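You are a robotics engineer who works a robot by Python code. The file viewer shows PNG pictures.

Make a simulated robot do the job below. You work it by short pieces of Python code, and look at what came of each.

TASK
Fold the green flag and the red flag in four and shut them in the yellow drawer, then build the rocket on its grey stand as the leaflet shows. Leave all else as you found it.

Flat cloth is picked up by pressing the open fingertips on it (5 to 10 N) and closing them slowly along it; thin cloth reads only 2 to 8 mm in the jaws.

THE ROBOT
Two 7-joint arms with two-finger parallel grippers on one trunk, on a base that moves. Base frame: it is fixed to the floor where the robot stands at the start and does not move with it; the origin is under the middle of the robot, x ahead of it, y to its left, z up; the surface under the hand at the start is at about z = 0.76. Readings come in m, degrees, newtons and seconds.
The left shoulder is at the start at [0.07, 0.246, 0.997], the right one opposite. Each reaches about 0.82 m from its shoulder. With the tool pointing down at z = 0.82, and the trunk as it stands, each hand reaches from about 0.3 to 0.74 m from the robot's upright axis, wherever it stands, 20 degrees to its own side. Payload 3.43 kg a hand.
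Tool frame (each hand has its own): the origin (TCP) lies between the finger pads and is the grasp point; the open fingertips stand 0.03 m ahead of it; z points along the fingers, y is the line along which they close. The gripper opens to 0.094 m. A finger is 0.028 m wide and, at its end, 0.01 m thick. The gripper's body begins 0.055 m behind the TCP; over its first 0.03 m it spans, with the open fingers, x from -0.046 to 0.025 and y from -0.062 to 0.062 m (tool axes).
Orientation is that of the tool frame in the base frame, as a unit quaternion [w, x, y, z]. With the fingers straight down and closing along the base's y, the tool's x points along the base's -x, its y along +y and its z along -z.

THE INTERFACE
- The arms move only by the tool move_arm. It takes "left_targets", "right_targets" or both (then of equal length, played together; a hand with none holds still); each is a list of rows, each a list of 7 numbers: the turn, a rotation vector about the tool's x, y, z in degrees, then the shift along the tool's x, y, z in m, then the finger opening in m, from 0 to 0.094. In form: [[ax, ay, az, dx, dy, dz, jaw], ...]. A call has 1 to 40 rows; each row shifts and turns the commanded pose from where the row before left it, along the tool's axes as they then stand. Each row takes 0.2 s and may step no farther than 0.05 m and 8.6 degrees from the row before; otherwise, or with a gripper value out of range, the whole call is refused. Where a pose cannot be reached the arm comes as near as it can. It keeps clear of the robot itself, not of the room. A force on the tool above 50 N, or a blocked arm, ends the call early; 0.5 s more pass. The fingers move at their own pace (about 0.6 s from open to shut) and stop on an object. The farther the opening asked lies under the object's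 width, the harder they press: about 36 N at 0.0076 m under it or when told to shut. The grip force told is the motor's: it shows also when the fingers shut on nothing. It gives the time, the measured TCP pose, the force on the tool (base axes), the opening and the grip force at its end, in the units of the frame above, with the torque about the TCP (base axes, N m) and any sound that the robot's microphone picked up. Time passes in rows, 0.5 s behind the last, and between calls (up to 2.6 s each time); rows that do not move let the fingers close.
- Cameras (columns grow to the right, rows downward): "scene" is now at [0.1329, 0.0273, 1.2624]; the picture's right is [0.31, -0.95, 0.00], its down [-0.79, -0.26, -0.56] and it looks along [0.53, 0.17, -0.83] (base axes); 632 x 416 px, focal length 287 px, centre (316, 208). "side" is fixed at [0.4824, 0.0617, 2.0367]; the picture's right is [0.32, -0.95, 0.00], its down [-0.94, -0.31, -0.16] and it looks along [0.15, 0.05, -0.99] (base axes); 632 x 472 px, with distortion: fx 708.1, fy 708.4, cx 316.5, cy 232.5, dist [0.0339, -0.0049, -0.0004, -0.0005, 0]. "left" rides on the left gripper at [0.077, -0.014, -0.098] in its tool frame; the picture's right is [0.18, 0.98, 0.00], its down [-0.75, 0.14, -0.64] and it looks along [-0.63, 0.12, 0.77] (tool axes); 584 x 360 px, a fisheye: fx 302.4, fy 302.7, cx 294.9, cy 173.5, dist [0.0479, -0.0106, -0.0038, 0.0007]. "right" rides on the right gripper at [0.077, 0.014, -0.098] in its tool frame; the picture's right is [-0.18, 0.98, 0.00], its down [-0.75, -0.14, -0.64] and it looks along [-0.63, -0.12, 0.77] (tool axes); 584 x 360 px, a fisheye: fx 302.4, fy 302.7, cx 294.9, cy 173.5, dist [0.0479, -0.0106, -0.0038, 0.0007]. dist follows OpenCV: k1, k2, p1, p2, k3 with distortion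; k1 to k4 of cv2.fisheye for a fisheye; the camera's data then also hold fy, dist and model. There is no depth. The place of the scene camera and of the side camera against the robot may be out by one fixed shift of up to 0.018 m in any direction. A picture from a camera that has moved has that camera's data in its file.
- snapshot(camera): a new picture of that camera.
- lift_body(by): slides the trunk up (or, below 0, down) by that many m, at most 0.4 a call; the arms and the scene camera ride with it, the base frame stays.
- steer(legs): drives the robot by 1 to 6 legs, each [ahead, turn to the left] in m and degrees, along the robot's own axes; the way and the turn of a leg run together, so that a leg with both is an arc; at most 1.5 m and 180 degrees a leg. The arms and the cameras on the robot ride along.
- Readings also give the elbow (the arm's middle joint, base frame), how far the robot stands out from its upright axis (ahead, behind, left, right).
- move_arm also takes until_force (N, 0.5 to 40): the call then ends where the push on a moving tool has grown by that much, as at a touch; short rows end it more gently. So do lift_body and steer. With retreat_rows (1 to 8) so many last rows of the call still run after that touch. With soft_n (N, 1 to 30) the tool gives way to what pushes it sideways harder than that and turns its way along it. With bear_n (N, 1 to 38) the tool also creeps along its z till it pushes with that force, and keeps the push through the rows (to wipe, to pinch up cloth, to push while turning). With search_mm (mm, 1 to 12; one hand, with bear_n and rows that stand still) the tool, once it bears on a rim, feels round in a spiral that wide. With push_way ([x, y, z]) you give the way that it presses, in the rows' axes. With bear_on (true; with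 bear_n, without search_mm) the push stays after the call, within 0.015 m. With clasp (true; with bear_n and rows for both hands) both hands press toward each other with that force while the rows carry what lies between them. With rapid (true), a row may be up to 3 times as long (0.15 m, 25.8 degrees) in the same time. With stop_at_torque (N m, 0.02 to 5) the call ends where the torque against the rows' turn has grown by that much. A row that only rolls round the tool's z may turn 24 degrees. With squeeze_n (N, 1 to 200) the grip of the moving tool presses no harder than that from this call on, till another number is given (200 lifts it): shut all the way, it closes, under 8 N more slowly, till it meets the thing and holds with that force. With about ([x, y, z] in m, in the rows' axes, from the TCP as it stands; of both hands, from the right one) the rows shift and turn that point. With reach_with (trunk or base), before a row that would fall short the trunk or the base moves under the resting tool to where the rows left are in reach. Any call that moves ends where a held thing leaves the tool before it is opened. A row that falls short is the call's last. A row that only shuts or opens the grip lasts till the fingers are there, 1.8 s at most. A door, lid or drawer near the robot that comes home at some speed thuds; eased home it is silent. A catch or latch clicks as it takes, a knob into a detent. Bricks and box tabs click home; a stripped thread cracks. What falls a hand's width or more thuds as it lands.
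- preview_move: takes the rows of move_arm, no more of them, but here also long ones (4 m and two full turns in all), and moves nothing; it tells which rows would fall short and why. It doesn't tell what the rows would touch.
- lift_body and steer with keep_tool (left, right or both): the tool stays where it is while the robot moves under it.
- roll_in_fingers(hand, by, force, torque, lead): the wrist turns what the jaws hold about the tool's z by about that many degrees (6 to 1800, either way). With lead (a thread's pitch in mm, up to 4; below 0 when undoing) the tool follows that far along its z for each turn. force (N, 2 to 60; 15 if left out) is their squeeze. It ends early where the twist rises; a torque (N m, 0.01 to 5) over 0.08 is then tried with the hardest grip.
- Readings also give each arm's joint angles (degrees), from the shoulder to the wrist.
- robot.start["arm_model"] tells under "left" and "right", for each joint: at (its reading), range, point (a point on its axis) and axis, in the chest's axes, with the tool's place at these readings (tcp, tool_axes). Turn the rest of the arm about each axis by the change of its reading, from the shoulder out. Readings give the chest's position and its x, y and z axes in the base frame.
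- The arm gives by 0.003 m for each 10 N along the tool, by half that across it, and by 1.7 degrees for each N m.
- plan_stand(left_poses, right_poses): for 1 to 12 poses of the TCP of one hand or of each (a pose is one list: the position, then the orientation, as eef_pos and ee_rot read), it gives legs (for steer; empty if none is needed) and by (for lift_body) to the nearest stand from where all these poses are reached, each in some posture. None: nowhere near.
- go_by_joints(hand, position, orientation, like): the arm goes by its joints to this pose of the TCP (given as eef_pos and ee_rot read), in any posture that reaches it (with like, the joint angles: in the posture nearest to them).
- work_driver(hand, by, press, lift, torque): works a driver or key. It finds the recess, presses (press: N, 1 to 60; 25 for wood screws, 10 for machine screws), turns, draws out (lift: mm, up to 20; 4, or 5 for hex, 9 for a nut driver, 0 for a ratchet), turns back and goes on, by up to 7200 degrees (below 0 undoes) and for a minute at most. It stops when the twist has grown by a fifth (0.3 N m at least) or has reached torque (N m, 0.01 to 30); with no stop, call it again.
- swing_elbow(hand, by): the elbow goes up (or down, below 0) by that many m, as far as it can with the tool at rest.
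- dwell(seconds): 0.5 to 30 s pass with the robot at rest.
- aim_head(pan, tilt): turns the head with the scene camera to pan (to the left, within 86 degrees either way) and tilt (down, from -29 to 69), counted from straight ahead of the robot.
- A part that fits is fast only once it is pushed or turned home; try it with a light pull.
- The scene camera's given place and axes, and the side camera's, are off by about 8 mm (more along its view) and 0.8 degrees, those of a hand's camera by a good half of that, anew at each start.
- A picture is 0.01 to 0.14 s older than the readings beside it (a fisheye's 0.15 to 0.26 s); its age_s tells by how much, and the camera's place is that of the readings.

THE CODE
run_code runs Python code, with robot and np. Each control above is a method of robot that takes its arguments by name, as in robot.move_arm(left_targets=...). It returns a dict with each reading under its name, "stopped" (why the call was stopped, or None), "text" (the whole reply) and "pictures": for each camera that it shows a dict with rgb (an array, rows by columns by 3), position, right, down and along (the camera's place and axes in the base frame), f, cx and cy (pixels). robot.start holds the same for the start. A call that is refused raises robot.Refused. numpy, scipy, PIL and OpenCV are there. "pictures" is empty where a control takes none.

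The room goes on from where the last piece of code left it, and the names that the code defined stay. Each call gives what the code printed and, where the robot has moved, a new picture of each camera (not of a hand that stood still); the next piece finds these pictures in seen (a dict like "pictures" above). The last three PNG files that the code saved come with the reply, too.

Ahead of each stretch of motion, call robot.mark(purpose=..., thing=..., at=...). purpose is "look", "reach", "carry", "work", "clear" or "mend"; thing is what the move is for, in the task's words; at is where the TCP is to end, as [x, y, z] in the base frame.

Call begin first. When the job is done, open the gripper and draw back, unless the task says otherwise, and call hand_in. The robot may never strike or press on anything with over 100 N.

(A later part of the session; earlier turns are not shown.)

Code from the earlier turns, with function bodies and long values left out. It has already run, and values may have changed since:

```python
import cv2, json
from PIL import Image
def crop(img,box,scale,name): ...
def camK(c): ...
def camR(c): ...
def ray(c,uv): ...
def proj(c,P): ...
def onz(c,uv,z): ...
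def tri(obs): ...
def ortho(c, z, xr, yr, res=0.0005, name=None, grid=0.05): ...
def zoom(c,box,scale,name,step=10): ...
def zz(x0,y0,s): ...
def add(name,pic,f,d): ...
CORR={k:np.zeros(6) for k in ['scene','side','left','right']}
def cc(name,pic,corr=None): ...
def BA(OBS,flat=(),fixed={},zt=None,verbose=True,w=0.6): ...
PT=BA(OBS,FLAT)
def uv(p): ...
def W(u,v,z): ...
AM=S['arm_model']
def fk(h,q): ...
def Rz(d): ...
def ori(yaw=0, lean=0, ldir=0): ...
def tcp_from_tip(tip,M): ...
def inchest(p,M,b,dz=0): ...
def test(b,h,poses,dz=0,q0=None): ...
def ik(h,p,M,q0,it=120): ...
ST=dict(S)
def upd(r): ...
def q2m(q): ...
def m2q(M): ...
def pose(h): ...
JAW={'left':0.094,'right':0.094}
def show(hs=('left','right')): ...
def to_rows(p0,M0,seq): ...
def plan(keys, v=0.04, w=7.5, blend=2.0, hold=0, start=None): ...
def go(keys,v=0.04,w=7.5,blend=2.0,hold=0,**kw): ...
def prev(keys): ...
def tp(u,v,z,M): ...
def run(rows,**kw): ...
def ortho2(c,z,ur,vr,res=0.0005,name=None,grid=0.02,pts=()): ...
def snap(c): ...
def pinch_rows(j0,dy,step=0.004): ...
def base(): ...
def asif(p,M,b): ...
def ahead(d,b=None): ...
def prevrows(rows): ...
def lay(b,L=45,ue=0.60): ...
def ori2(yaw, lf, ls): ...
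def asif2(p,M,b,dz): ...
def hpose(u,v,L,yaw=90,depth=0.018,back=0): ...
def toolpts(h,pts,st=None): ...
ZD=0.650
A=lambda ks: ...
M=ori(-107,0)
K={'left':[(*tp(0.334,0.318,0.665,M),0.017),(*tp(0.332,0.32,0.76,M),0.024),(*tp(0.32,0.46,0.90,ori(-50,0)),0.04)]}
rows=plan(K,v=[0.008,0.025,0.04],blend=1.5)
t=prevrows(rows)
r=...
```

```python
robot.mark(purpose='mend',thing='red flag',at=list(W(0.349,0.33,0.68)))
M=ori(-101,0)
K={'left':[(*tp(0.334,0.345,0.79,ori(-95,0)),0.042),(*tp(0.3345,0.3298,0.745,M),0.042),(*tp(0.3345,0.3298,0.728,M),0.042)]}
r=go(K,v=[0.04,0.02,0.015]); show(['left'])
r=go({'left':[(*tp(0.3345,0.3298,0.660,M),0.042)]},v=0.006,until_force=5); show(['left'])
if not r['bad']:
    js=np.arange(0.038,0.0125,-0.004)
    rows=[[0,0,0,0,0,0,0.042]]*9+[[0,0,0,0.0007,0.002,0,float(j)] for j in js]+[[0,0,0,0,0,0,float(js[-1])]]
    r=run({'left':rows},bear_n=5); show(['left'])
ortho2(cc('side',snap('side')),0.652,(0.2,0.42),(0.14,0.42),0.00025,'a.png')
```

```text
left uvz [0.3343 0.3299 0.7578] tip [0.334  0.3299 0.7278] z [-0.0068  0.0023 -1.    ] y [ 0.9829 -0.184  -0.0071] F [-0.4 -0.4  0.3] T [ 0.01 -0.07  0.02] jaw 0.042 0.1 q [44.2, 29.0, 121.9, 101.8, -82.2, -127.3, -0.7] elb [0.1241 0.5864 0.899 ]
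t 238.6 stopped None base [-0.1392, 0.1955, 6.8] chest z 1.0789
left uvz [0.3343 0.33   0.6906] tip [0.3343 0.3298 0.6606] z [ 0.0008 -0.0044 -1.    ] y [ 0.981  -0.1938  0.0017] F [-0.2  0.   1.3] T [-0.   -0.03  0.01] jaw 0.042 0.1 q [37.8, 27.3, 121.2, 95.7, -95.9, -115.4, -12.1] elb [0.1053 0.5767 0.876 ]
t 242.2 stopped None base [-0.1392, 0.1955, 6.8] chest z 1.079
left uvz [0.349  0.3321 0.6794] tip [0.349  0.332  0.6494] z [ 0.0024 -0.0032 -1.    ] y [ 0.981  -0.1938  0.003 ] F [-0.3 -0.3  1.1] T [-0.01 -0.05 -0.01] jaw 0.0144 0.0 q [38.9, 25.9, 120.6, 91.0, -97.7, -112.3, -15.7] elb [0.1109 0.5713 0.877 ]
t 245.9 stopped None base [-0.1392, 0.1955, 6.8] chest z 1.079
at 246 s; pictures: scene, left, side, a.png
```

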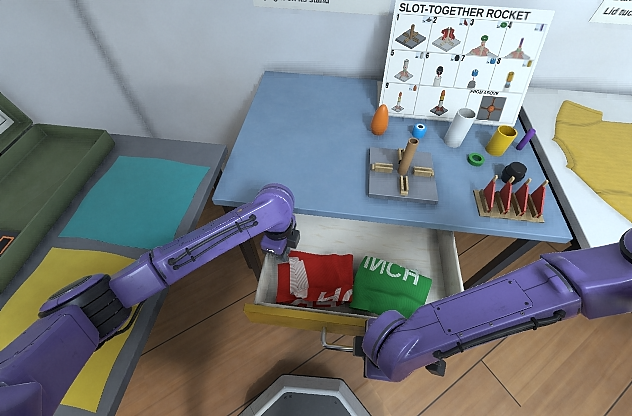

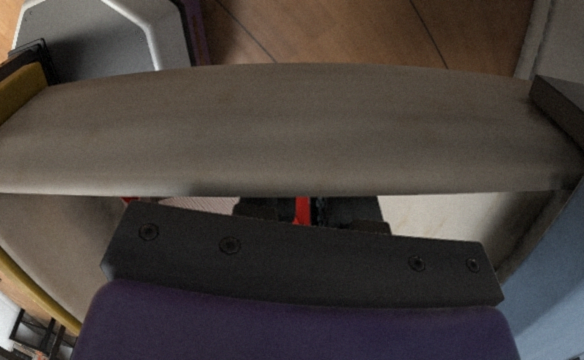

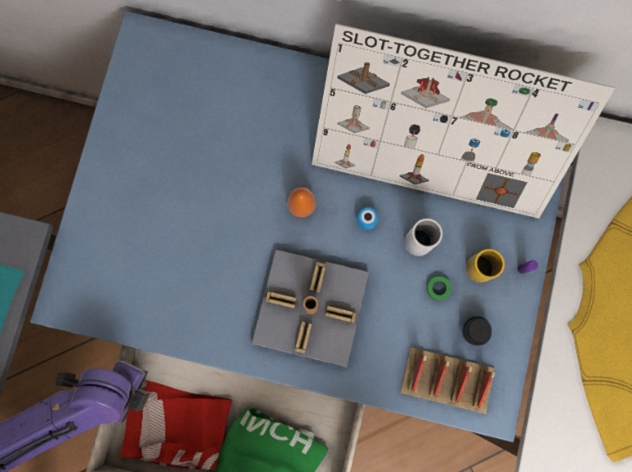

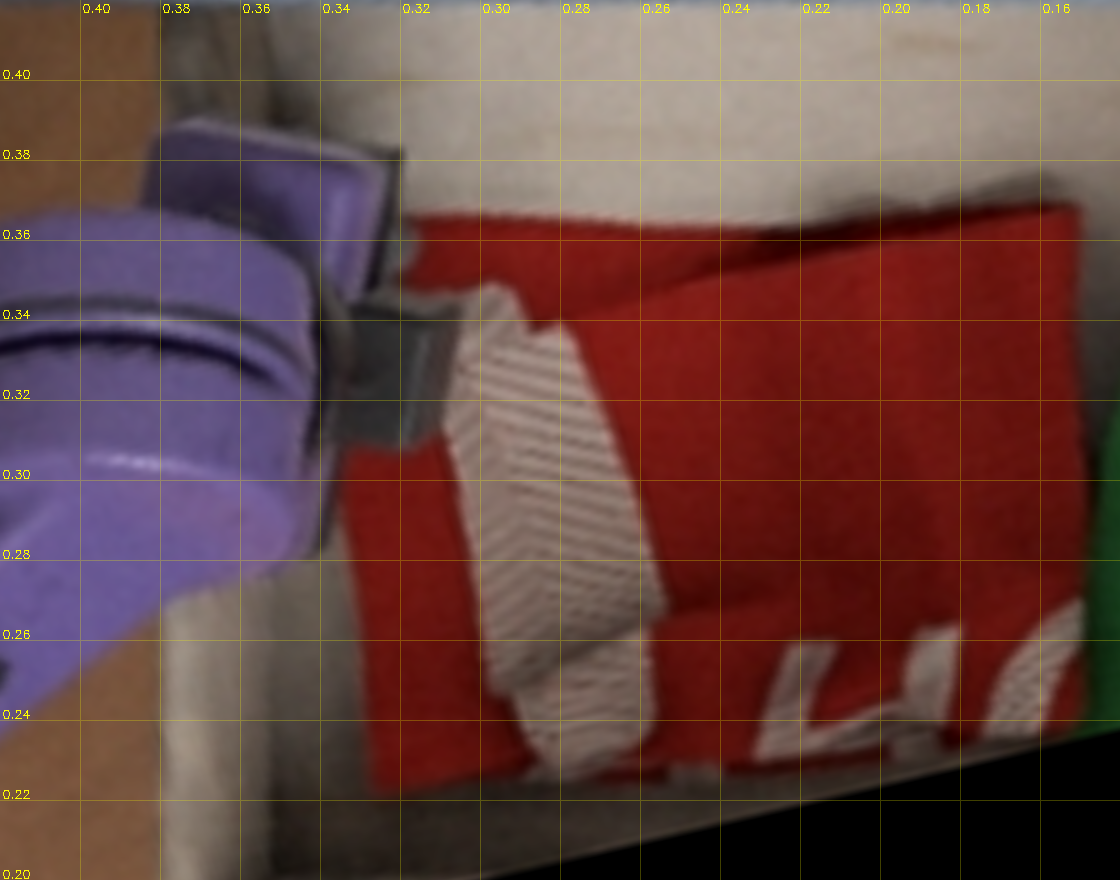

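```python
M=ori(-101,0)
K={'left':[(*tp(0.348,0.332,0.654,M),0.016),(*tp(0.3345,0.3298,0.654,M),0.042),(*tp(0.3345,0.3298,0.6495,M),0.042)]}
r=go(K,v=[0.004,0.004,0.004],blend=1)
r=run({'left':[[0,0,0,0,0,0,0.042]]*7},bear_n=7); show(['left'])
if ST['left_wrist_force'][2]>5:
    js=np.arange(0.038,0.0125,-0.004)
    rows=[[0,0,0,0.0007,0.002,0,float(j)] for j in js]+[[0,0,0,0,0,0,float(js[-1])]]
    r=run({'left':rows},bear_n=7); show(['left'])
ortho2(cc('side',snap('side')),0.652,(0.2,0.42),(0.14,0.42),0.00025,'a.png')
```

```text
>> left_mean force: [0.09, 0.58, 5.98] | right_mean force: [3.64, -0.4, 0.31]
left uvz [0.335  0.3291 0.6781] tip [0.3349 0.3292 0.6481] z [-0.0024  0.0032 -1.    ] y [ 0.9819 -0.1896 -0.003 ] F [-0.2  1.   6.8] T [ 0.02  0.26 -0.03] jaw 0.0426 0.5 q [38.8, 27.1, 118.7, 93.5, -97.1, -112.4, -13.1] elb [0.1083 0.5765 0.878 ]
t 249.2 stopped None base [-0.1392, 0.1955, 6.8] chest z 1.079
left uvz [0.3492 0.3312 0.678 ] tip [0.3491 0.3312 0.648 ] z [-0.0028  0.0004 -1.    ] y [ 0.9813 -0.1923 -0.0028] F [-1.6 -0.1  7.7] T [-0.16  0.14 -0.02] jaw 0.0135 0.8 q [40.5, 26.1, 118.6, 90.2, -96.7, -111.3, -15.4] elb [0.1159 0.5709 0.882 ]
t 251.1 stopped None base [-0.1392, 0.1955, 6.8] chest z 1.0791
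at 251 s; pictures: scene, side, a.png
```

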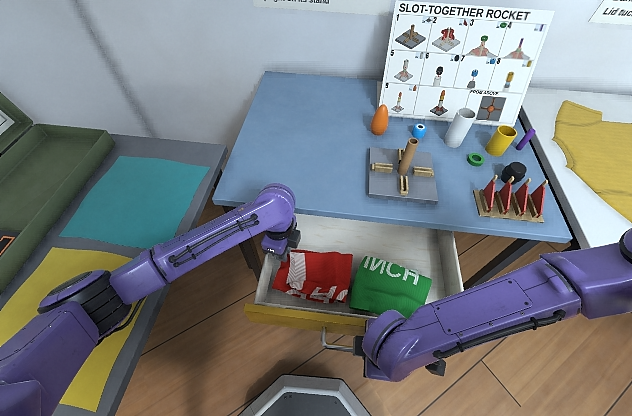

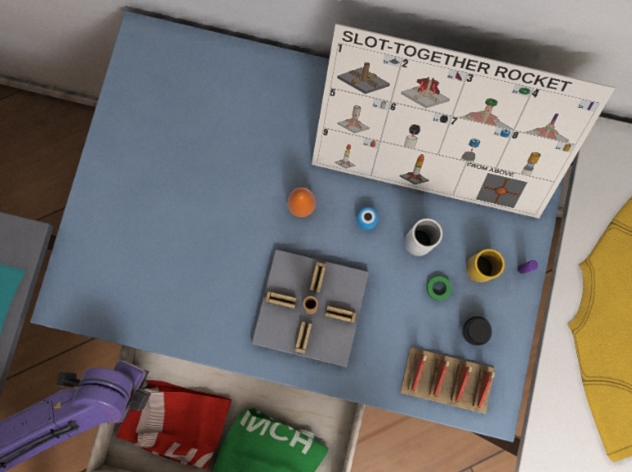

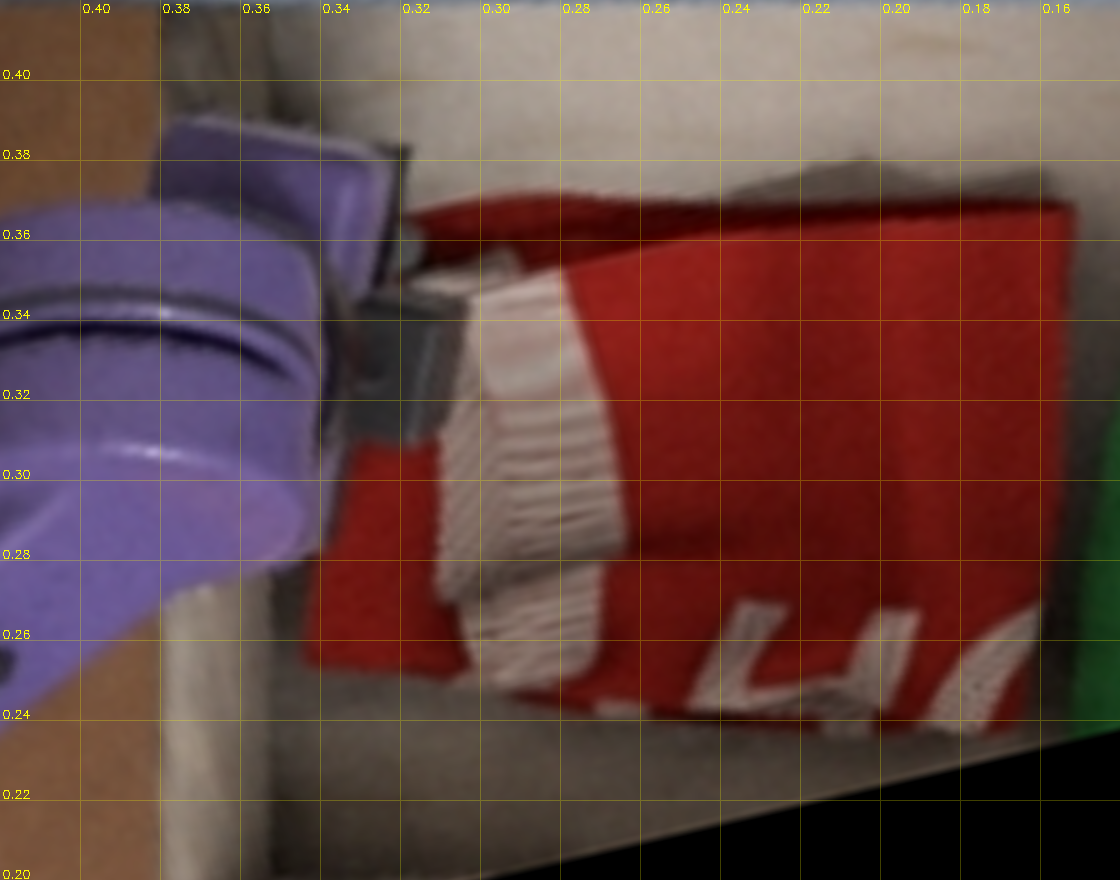

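```python
import inspect
show(['left','right'])
print(ST.keys())
print(JAW)
```

```text
left uvz [0.3492 0.3312 0.678 ] tip [0.3491 0.3312 0.648 ] z [-0.0028  0.0004 -1.    ] y [ 0.9813 -0.1923 -0.0028] F [-1.6 -0.1  7.7] T [-0.16  0.14 -0.02] jaw 0.0135 0.8 q [40.5, 26.1, 118.6, 90.2, -96.7, -111.3, -15.4] elb [0.1159 0.5709 0.882 ]
right uvz [0.1413 0.1049 0.6938] tip [0.1446 0.1051 0.664 ] z [ 0.1076  0.0048 -0.9942] y [-0.9942 -0.0058 -0.1076] F [ 4.4 -0.3  0.1] T [-0.12  0.01  0.29] jaw 0.012 13.4 q [86.0, 37.0, 49.3, 136.3, -110.2, -78.8, 46.3] elb [ 0.2083 -0.178   1.043 ]
t 251.1 stopped None base [-0.1392, 0.1955, 6.8] chest z 1.0791
dict_keys(['stopped', 'text', 't', 'left_eef_pos', 'left_ee_rot', 'left_wrist_force', 'left_wrist_torque', 'left_opening', 'left_grasp_force', 'left_joint angles', 'left_elbow', 'right_eef_pos', 'right_ee_rot', 'right_wrist_force', 'right_wrist_torque', 'right_opening', 'right_grasp_force', 'right_joint angles', 'right_elbow', 'trunk travel left (down, up)', 'robot x, y, heading', 'stands out', 'chest position', 'chest axes', 'head pan, tilt', 'pictures', 'arm_model', 'left hand out of reach, approached as far as the arm can', "left joints allow a turn about the tool's z of", "right joints allow a turn about the tool's z of", 'left_mean force', 'right_mean force', 'right hand out of reach, approached as far as the arm can'])
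{'left': 0.01400000000000002, 'right': 0.0}
at 251 s; pictures: none, as the robot has not moved
```

```python
M=ori(-101,0)
keys={'left':[(*tp(0.349,0.331,0.67,M),0.014),(*tp(0.345,0.333,0.76,M),0.014),(*tp(0.33,0.38,0.84,ori(-80,0)),0.03),(*tp(0.32,0.46,0.90,ori(-50,0)),0.03)]}
print(prev(keys))
robot.mark(purpose='clear',thing='red flag',at=list(keys['left'][-1][0]))
r=go(keys,v=[0.012,0.035,0.04,0.04])
show()
ps=snap('scene'); pd=snap('side')
crop(ps['rgb'],(0,100,632,416),2,'a.png')
```

```text
every row is in reach
left uvz [0.3194 0.4608 0.9276] tip [0.3194 0.4607 0.8976] z [-0.     -0.0045 -1.    ] y [ 0.7669  0.6418 -0.0029] F [ 0.7 -0.1  0.6] T [-0.    0.07 -0.01] jaw 0.0294 0.1 q [71.1, 57.7, 118.0, 115.1, -45.6, -132.2, 50.1] elb [0.0953 0.6968 1.034 ]
right uvz [0.1412 0.105  0.6937] tip [0.1444 0.1051 0.6639] z [ 0.1047  0.0049 -0.9945] y [-0.9945 -0.0058 -0.1048] F [ 2.6 -0.9  0.4] T [-0.04  0.01  0.32] jaw 0.012 13.4 q [86.1, 37.2, 49.3, 136.5, -110.1, -78.7, 46.2] elb [ 0.2072 -0.179   1.042 ]
t 254.6 stopped None base [-0.1392, 0.1955, 6.8] chest z 1.0783
at 255 s; pictures: scene, left, side, a.png
```

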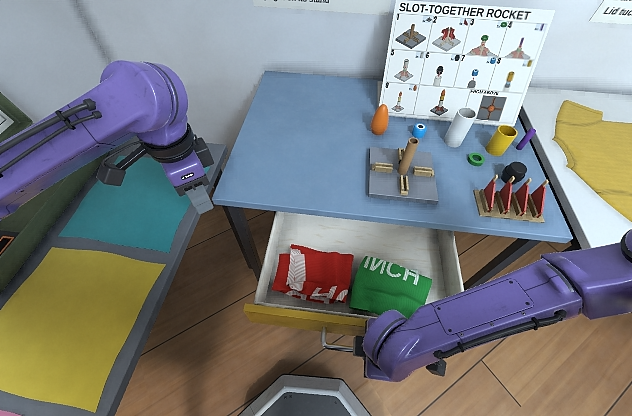

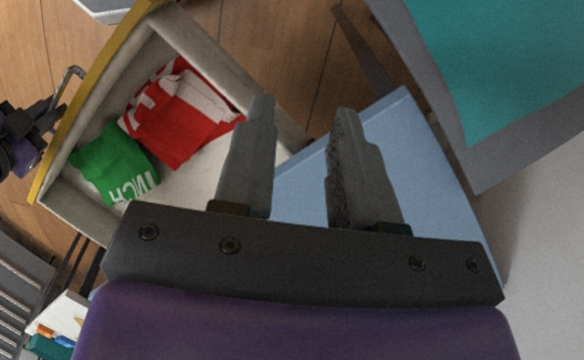

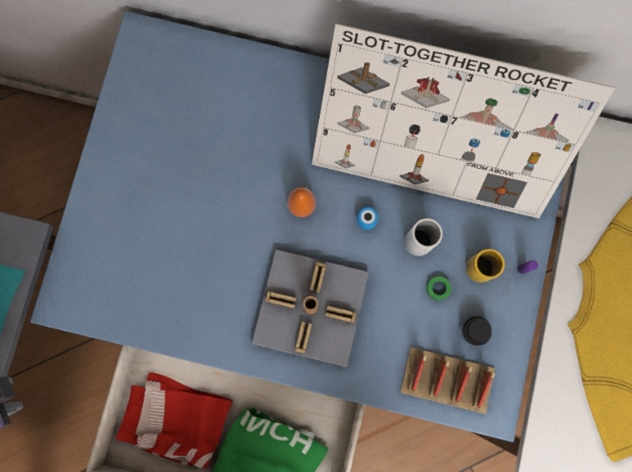

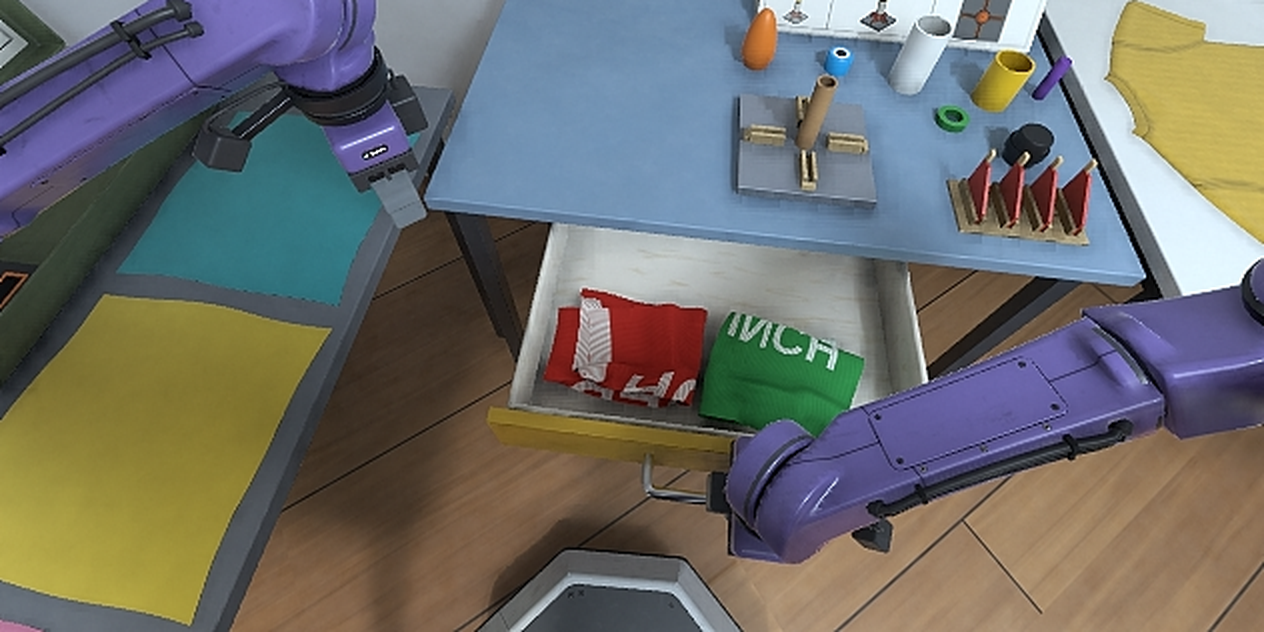

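```python
keys={'right':[(*hpose(0.30,0.105,24),0.0),(*hpose(0.378,0.105,35),0.0)]}
print(prev(keys))
robot.mark(purpose='work',thing='yellow drawer',at=list(hpose(0.397,0.105,35)[0]))
r=go(keys,v=[0.022,0.016],w=4,soft_n=12)
show(['right'])
print(uv(hpose(0.378,0.105,35)[0]))
```

```text
every row is in reach
right uvz [0.3668 0.1047 0.6918] tip [0.3838 0.1048 0.6671] z [ 0.5652  0.0039 -0.825 ] y [-0.825  -0.0011 -0.5652] F [-5.1  6.2  0. ] T [-0.02  0.05  0.4 ] jaw 0.012 13.8 q [90.1, 32.0, 49.1, 111.2, -129.9, -68.6, 41.0] elb [ 0.2221 -0.155   1.059 ]
t 257.9 stopped None base [-0.1392, 0.1955, 6.8] chest z 1.0783
[0.3711 0.105  0.6918]
at 258 s; pictures: scene, right, side
```

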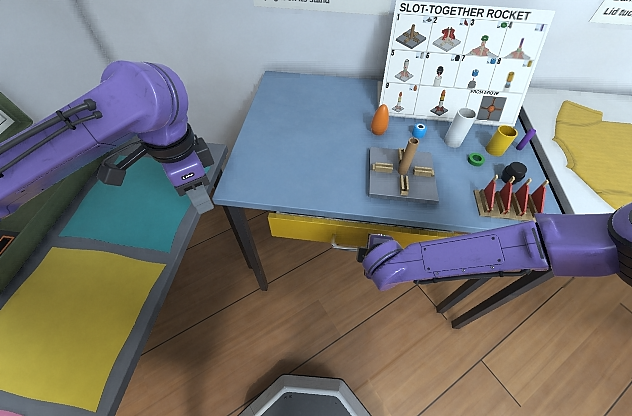

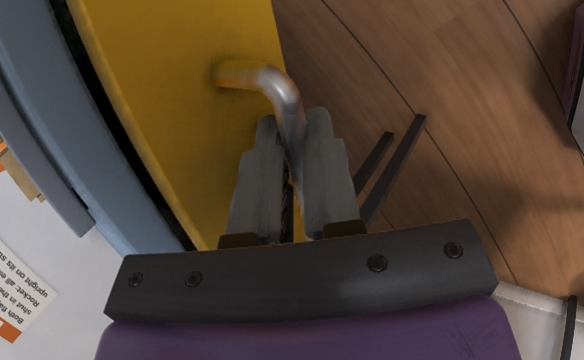

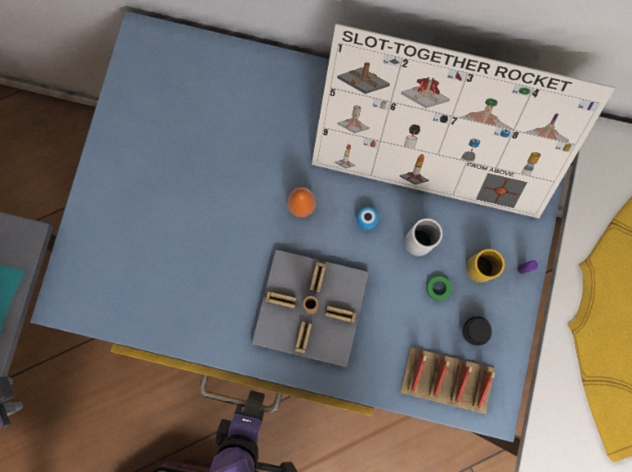

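```python
keys={'right':[(*hpose(0.406,0.105,35),0.0)]}
r=go(keys,v=0.004,blend=0.5,until_force=12)
show(['right']); print(r['text'][-600:])
print(uv(hpose(0.397,0.105,35)[0]))
```

```text
>> heard: thud | stopped in row 9 (right hand): the force on the tool changed by as much as was asked; the commanded pose now lies on the row's line, as far along as the tool got
STOPPED stopped in row 9 (right hand): the force on the tool changed by as much as was asked; the commanded pose now lies on the row's line, as far along as the tool got
right uvz [0.3907 0.1047 0.6917] tip [0.4078 0.1047 0.667 ] z [ 0.5698 -0.0013 -0.8218] y [-0.8218 -0.0042 -0.5698] F [-2.6  1.6  2.6] T [-0.1   0.03  0.22] jaw 0.012 13.6 q [90.8, 30.1, 49.0, 106.7, -128.5, -65.3, 37.8] elb [ 0.2257 -0.1463  1.063 ]
t 260.4 stopped stopped in row 9 (right hand): the force on the tool changed by as much as was asked; the commanded pose now lies on the row's line, as far along as the tool got base [-0.139, 0.1955, 6.8] chest z 1.0784
0.1, 49.0, 106.7, -128.5, -65.3, 37.8]
right_elbow: [0.236, -0.129, 1.063]
right joints allow a turn about the tool's z of: [190.0, -190.0]
trunk travel left (down, up): [-0.658, 0.182]
robot x, y, heading: [-0.139, 0.1955, 6.8]
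stands out: [0.54, 0.27, 0.55, 0.45]
chest position: [-0.1396, 0.1998, 1.0784]
chest axes: [[0.9925, 0.1222, 0.0006], [-0.1222, 0.9925, -0.0004], [-0.0006, 0.0003, 1.0]]
head pan, tilt: [5.0, 55.0]
heard: thud
stopped in row 9 (right hand): the force on the tool changed by as much as was asked; the commanded pose now lies on the row's line, as far along as the tool got
[0.3901 0.105  0.6918]
at 260 s; pictures: scene, right, side
```

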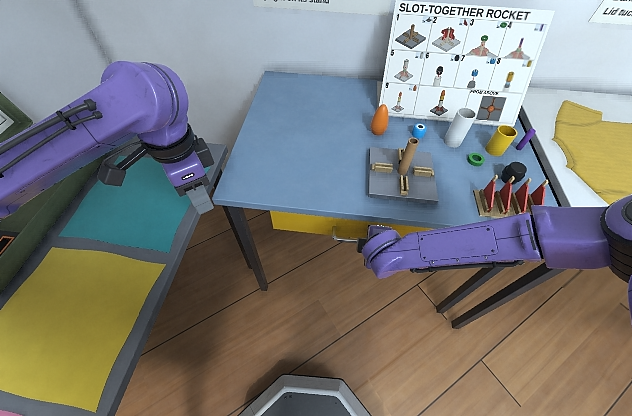

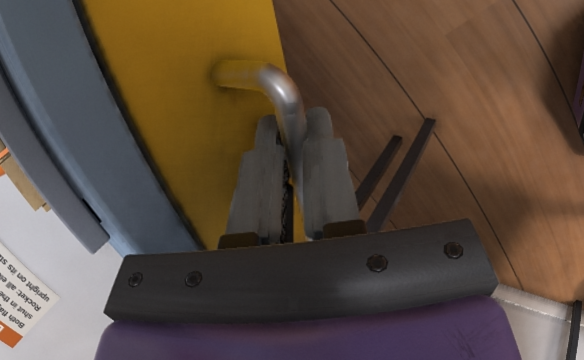

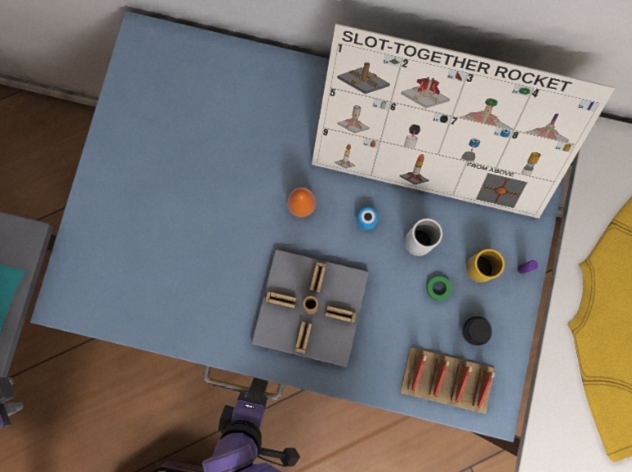

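```python
a=robot.start['pictures']['side']['rgb'][330:430,170:330]; b=seen['side']['rgb'][330:430,170:330]
im=np.vstack([a,b]); Image.fromarray(cv2.resize(im,None,fx=5,fy=5,interpolation=cv2.INTER_CUBIC)).save('a.png')
print({k:v for k,v in CORR.items()})
print(list(PT.keys()) if isinstance(PT,dict) else PT)
```

```text
{'scene': array([ 0.0121, -0.0003,  0.0136,  0.0042,  0.0202,  0.0022]), 'side': array([ 0.0037, -0.0084,  0.0095,  0.0065,  0.0072,  0.0094]), 'left': array([ 0.0011,  0.0013, -0.0017, -0.0036,  0.001 , -0.0038]), 'right': array([-0.0003, -0.0014, -0.0037,  0.0007, -0.    , -0.0049])}
['black', 'dBL', 'eye', 'gBL', 'gBR', 'gFL', 'gFLw', 'gFR', 'gHb', 'gHt', 'gL', 'hL', 'hR', 'kBL', 'kFR', 'rBL', 'rBR', 'rFL', 'rFR', 'ring', 'rod', 'sBL', 'sBR', 'sFL', 'tBL', 'tFL', 'tFR', 'tab1', 'tab2', 'tab3', 'tab4', 'tube', 'white', 'yel']
at 260 s; pictures: a.png
```

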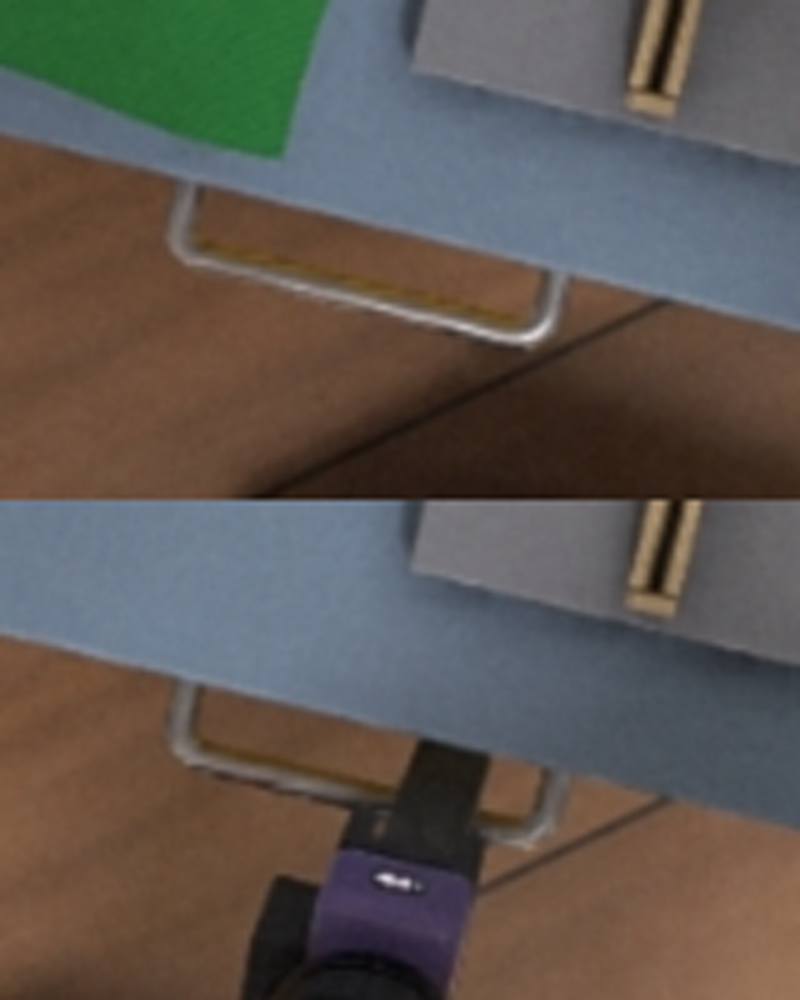

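```python
print(AM['right']['range'])
C=np.array([0.5665,0.045])
def slotpose(yaw,z,r=0.035):
    d=Rz(yaw)@np.array([-1,0,0.]); return tp(C[0]+r*d[0],C[1]+r*d[1],z,ori(yaw))
def trial(b,dz,seq,h='right'):
    ks=[asif2(p,M,b,dz) for p,M in seq]
    return prev({h:ks})
pre=[hpose(0.395,0.105,35,back=0.08)]
for b,dz in [((0.12,0.03,-5),0.05),((0.15,0.05,0),0.05),((0.15,0.05,0),0.12),((0.12,0.10,-10),0.05),((0.15,-0.05,5),0.05)]:
    print('=====',b,dz)
    for yaws in [(0,),(45,90),(45,90,135,180),(-45,-90),(-45,-90,-135,-180)]:
        seq=[tp(0.45,-0.1,0.95,ori(45)),tp(0.51,-0.2,0.92,ori(0)),tp(0.51,-0.2,0.81,ori(0)),tp(0.51,-0.2,0.92,ori(0))]+[slotpose(y,0.93) for y in yaws]+[slotpose(yaws[-1],0.81)]
        print(yaws[-1],trial(b,dz,seq)[:260].replace('\n',' '))
crop(seen['side']['rgb'],(300,15,625,225),4,'a.png')
```

```text
[[-66.0, 170.0], [-23.0, 147.0], [-147.0, 147.0], [2.0, 144.0], [-164.0, 164.0], [-164.0, 164.0], [-172.0, 172.0]]
===== (0.12, 0.03, -5) 0.05
0 every row is in reach
90 every row is in reach
180 every row is in reach
-90 every row is in reach
-180 right hand would fall short: row 7, 8, 9 (row 7: the arm would meet the robot's body; short by 0.018 m and 30.0 degrees; another posture of the arm reaches the last pose; with reach_with the robot looks for a place from which the rows are in reach)
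===== (0.15, 0.05, 0) 0.05
0 every row is in reach
90 every row is in reach
180 every row is in reach
-90 every row is in reach
-180 right hand would fall short: row 7, 8, 9 (row 7: the arm would meet the robot's body; short by 0.011 m and 20.0 degrees; another posture of the arm reaches the last pose; with reach_with the robot looks for a place from which the rows are in reach)
===== (0.15, 0.05, 0) 0.12
0 every row is in reach
90 every row is in reach
180 every row is in reach
-90 every row is in reach
-180 right hand would fall short: row 7, 8, 9 (row 7: the arm would meet the robot's body; short by 0.015 m and 25.0 degrees; another posture of the arm reaches the last pose; with reach_with the robot looks for a place from which the rows are in reach)
===== (0.12, 0.1, -10) 0.05
0 every row is in reach
90 every row is in reach
180 every row is in reach
-90 every row is in reach
-180 right hand would fall short: row 7, 8, 9 (row 7: the arm would meet the robot's body; short by 0.011 m and 18.0 degrees; another posture of the arm reaches the last pose; with reach_with the robot looks for a place from which the rows are in reach)
===== (0.15, -0.05, 5) 0.05
0 every row is in reach
90 every row is in reach
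180 every row is in reach
-90 right hand would fall short: row 7 (row 7: the arm would meet the robot's body; short by 0.069 m and 0.0 degrees; another posture of the arm reaches the last pose; with reach_with the robot looks for a place from which the rows are in reach)
-180 right hand would fall short: row 7, 8, 9 (row 7: the arm would meet the robot's body; short by 0.026 m and 45.0 degrees; another posture of the arm reaches the last pose; with reach_with the robot looks for a place from which the rows are in reach)
at 260 s; pictures: scene, side, a.png
```

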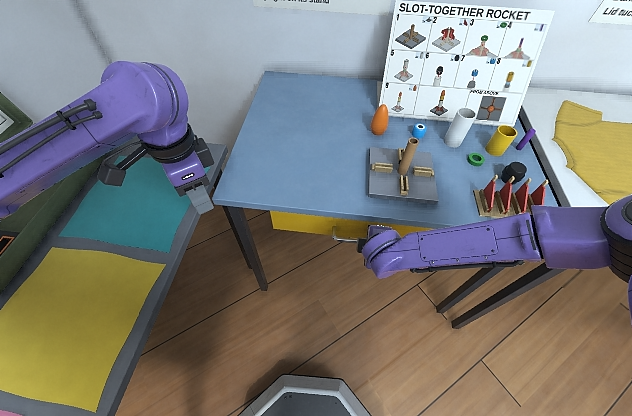

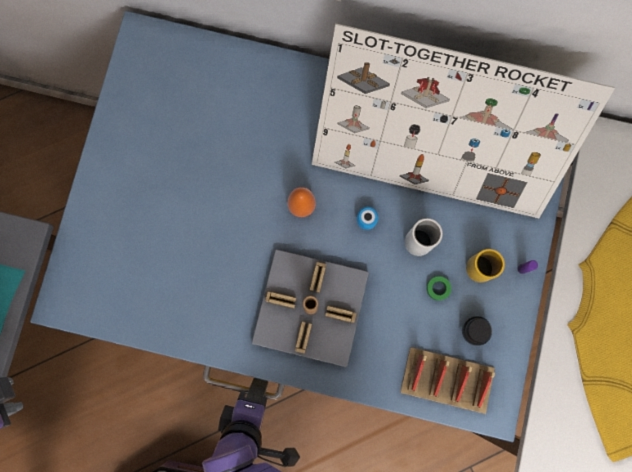

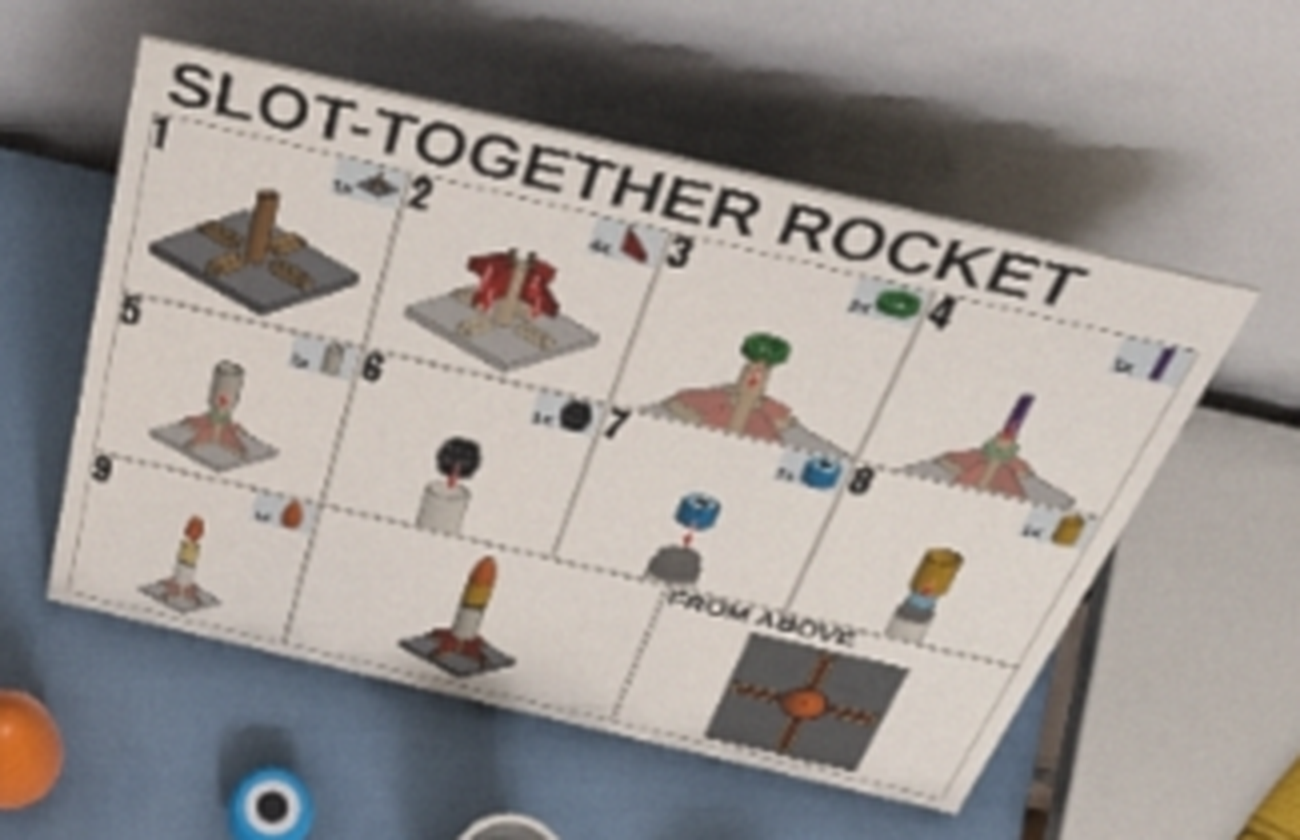

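```python
bT=(0.18,0.10,-19.7); dz=0.04
for yaws in [(0,),(45,90,135,180),(-45,-90)]:
    seq=[tp(0.45,-0.1,0.95,ori(45)),tp(0.51,-0.275,0.92,ori(0)),tp(0.51,-0.275,0.80,ori(0)),tp(0.51,-0.275,0.92,ori(0))]+[slotpose(y,0.93) for y in yaws]+[slotpose(yaws[-1],0.81)]
    print(yaws[-1],trial(bT,dz,seq)[:260].replace('\n',' '))
for nm,u,v,z in [('ring',0.654,-0.169,0.765),('rod',0.725,-0.309,0.80),('white',0.731,-0.1175,0.82),('black',0.595,-0.2455,0.785),('blue',0.747,-0.016,0.77),('yel',0.709,-0.235,0.80),('nose',0.745,0.11,0.79)]:
    seq=[tp(0.45,-0.1,0.95,ori(45)),tp(u,v,z+0.12,ori(0)),tp(u,v,z,ori(0)),tp(u,v,z+0.17,ori(0)),tp(C[0],C[1],1.03,ori(0))]
    print(nm,trial(bT,dz,seq)[:260].replace('\n',' '))
def fakecam(h,p,M):
    pic=seen[h] if h in seen else snap(h); p0,M0=pose(h); c=dict(pic)
    c['position']=p+M@M0.T@(np.array(pic['position'])-p0)
    for k in ('right','down','along'): c[k]=M@M0.T@np.array(pic[k])
    return cc(h,c)
for tipv,tipz,L,yw in [(0.28,0.93,35,-90),(0.26,0.92,45,-90),(0.26,0.90,50,-90),(0.26,0.88,55,-90)]:
    pl=tp(0.57,tipv,tipz,ori(yw,L,-90)); c=fakecam('left',*pl)
    print(tipv,tipz,L,uv(c['position']),proj(c,np.array([W(*C,z) for z in (0.77,0.88,0.95,1.02,1.1)])).round(0).tolist(),trial(bT,dz,[pl],'left')[:200])
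```

```text
0 every row is in reach
180 every row is in reach
-90 every row is in reach
ring every row is in reach
rod every row is in reach
white every row is in reach
black every row is in reach
blue every row is in reach
yel every row is in reach
nose right hand would fall short: row 2, 3, 4, 5 (row 2: the arm would meet the other arm; short by 0.07 m and 9.0 degrees; another posture of the arm reaches the last pose; with reach_with the robot looks for a place from which the rows are in reach)
0.28 0.93 35 [0.5572 0.419  0.9921] [[278.0, 88.0], [267.0, 162.0], [260.0, 216.0], [253.0, 272.0], [245.0, 336.0]] every row is in reach
0.26 0.92 45 [0.5572 0.4076 0.957 ] [[285.0, 54.0], [272.0, 134.0], [263.0, 191.0], [256.0, 249.0], [248.0, 311.0]] every row is in reach
0.26 0.9 50 [0.5572 0.4103 0.924 ] [[285.0, 50.0], [272.0, 135.0], [263.0, 192.0], [255.0, 248.0], [248.0, 307.0]] every row is in reach
0.26 0.88 55 [0.5572 0.4118 0.8908] [[286.0, 49.0], [272.0, 136.0], [263.0, 193.0], [255.0, 246.0], [248.0, 301.0]] every row is in reach
at 260 s; pictures: scene, side
```

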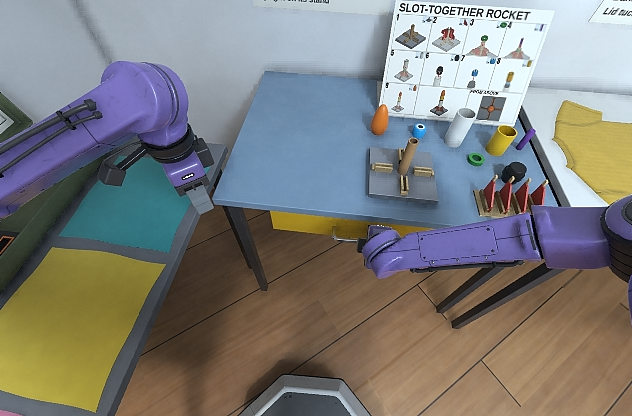

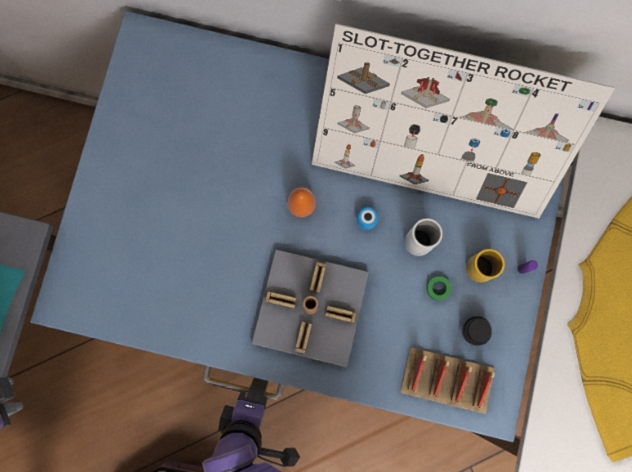

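```python
bT=(0.18,0.10,-19.7)
def fromb(p,M,b):  # pose given for the stand b -> same pose relative to the robot as it stands now
    return asif(p,M,b)
pr=fromb(*tp(0.45,-0.2,0.96,ori(0)),bT); pl=fromb(*tp(0.57,0.27,0.93,ori(-90,47,-90)),bT)
print(uv(pr[0]),uv(pl[0]))
p0,M0=pose('left'); p1,M1=pose('right')
keys={'right':[(p1,M1,0.026),(*hpose(0.397,0.105,35,back=0.065),0.026),(*tp(0.31,0.09,0.80,ori(70,20)),0.026),(*pr,0.024)],
      'left':[(p0,M0,0.03),(p0,M0,0.03),(0.5*(p0+pl[0]),ori(-55,22,-70),0.06),(*pl,0.094)]}
t=prev(keys); print(t)
if 'every row' in t:
    robot.mark(purpose='clear',thing='yellow drawer',at=list(pr[0]))
    rows=plan({h:keys[h][1:] for h in keys},v=[0.025,0.04,0.045],w=8,start={'right':(p1,M1),'left':(p0,M0)})
    for r_ in rows['right']: r_[6]=0.026
    rows['right']=[[0,0,0,0,0,0,0.026]]*2+rows['right']; rows['left']=[[0,0,0,0,0,0,0.03]]*2+rows['left']
    r=run(rows,squeeze_n=200)
    show()
```

```text
[0.2398 0.0354 0.99  ] [0.1629 0.5359 0.9505]
every row is in reach
left uvz [0.1632 0.5361 0.9511] tip [0.1716 0.5159 0.9306] z [ 0.2801 -0.6741 -0.6835] y [0.9239 0.3826 0.0012] F [ 2.8 -1.1  0.3] T [ 0.06  0.25 -0.25] jaw 0.0924 0.0 q [78.2, 126.4, 98.8, 140.4, -22.5, -72.5, -49.6] elb [-0.2223  0.7015  1.113 ]
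right uvz [0.2399 0.0347 0.9889] tip [0.2399 0.0349 0.9589] z [ 0.001   0.0062 -1.    ] y [-0.3757  0.9267  0.0054] F [-0.2 -0.3 -0.6] T [ 0.05 -0.02 -0.02] jaw 0.0258 0.0 q [141.8, 59.5, 56.8, 132.9, -32.1, -100.7, 76.2] elb [ 0.0855 -0.2641  1.201 ]
t 264.7 stopped None base [-0.1392, 0.1955, 6.8] chest z 1.0783
at 265 s; pictures: scene, right, left, side
```

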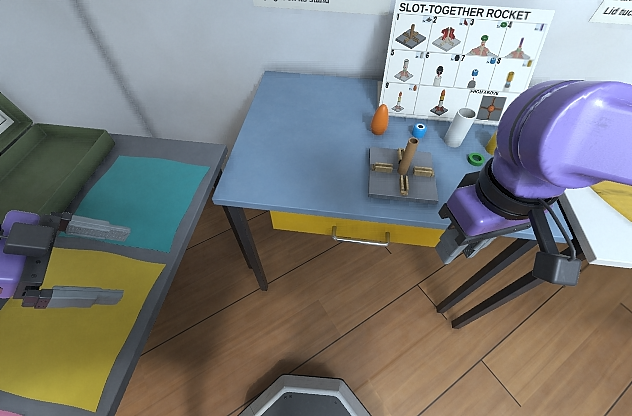

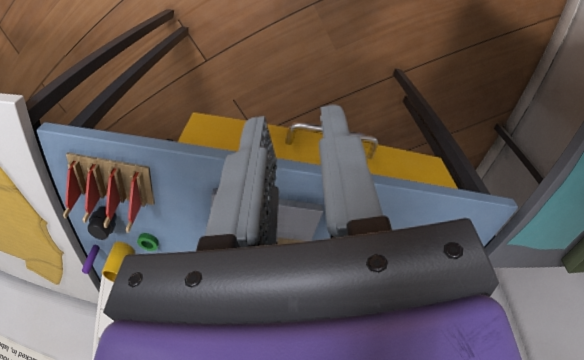

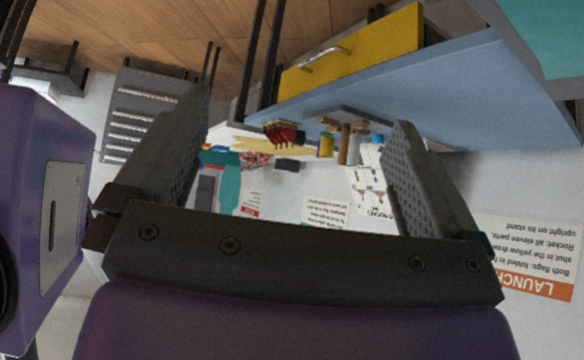

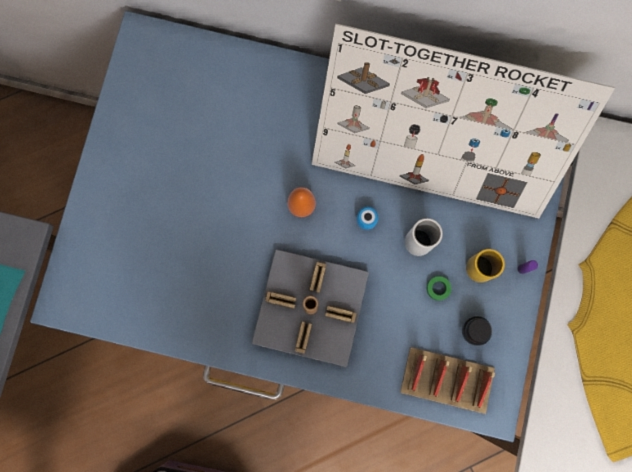

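```python
b=base(); d=np.array(bT[:2])-b[:2]; hd=np.degrees(np.arctan2(d[1],d[0])); print(b,hd,np.linalg.norm(d))
robot.mark(purpose='reach',thing='red fin',at=list(W(0.45,-0.2,0.99)))
r=upd(robot.steer(legs=[[0,float(hd-b[2])],[float(np.linalg.norm(d)),0]])); print(r['stopped'],base())
show()
P7={c:snap(c) for c in ('scene','side','left','right')}
for c in ('scene','left','right'): crop(P7[c]['rgb'],(0,0,P7[c]['rgb'].shape[1],P7[c]['rgb'].shape[0]),2,c+'.png')
```

```text
[-0.1238  0.2092  2.7562] -19.773159701099402 0.32286719512996775
None [  0.1802   0.1    -19.7783]
left uvz [0.5707 0.2918 0.9504] tip [0.5706 0.27   0.9299] z [-0.0008 -0.7288 -0.6848] y [ 1.     -0.0019  0.0009] F [ 2.1 -1.9  0.7] T [ 0.17  0.2  -0.25] jaw 0.0924 0.0 q [78.1, 126.3, 98.8, 140.4, -22.7, -72.4, -49.5] elb [0.278  0.5929 1.113 ]
right uvz [ 0.4496 -0.2008  0.9884] tip [ 0.4496 -0.2006  0.9584] z [ 0.0022  0.0059 -1.    ] y [0.0067 1.     0.0059] F [-0.8  0.4 -0.1] T [-0.05 -0.12 -0.01] jaw 0.0258 0.1 q [141.8, 59.4, 56.7, 132.8, -32.1, -100.7, 76.1] elb [ 0.1924 -0.4175  1.201 ]
t 268.4 stopped None base [0.1701, 0.1146, -15.6] chest z 1.0783
at 268 s; pictures: scene, right, left, side, scene.png, left.png, right.png
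```

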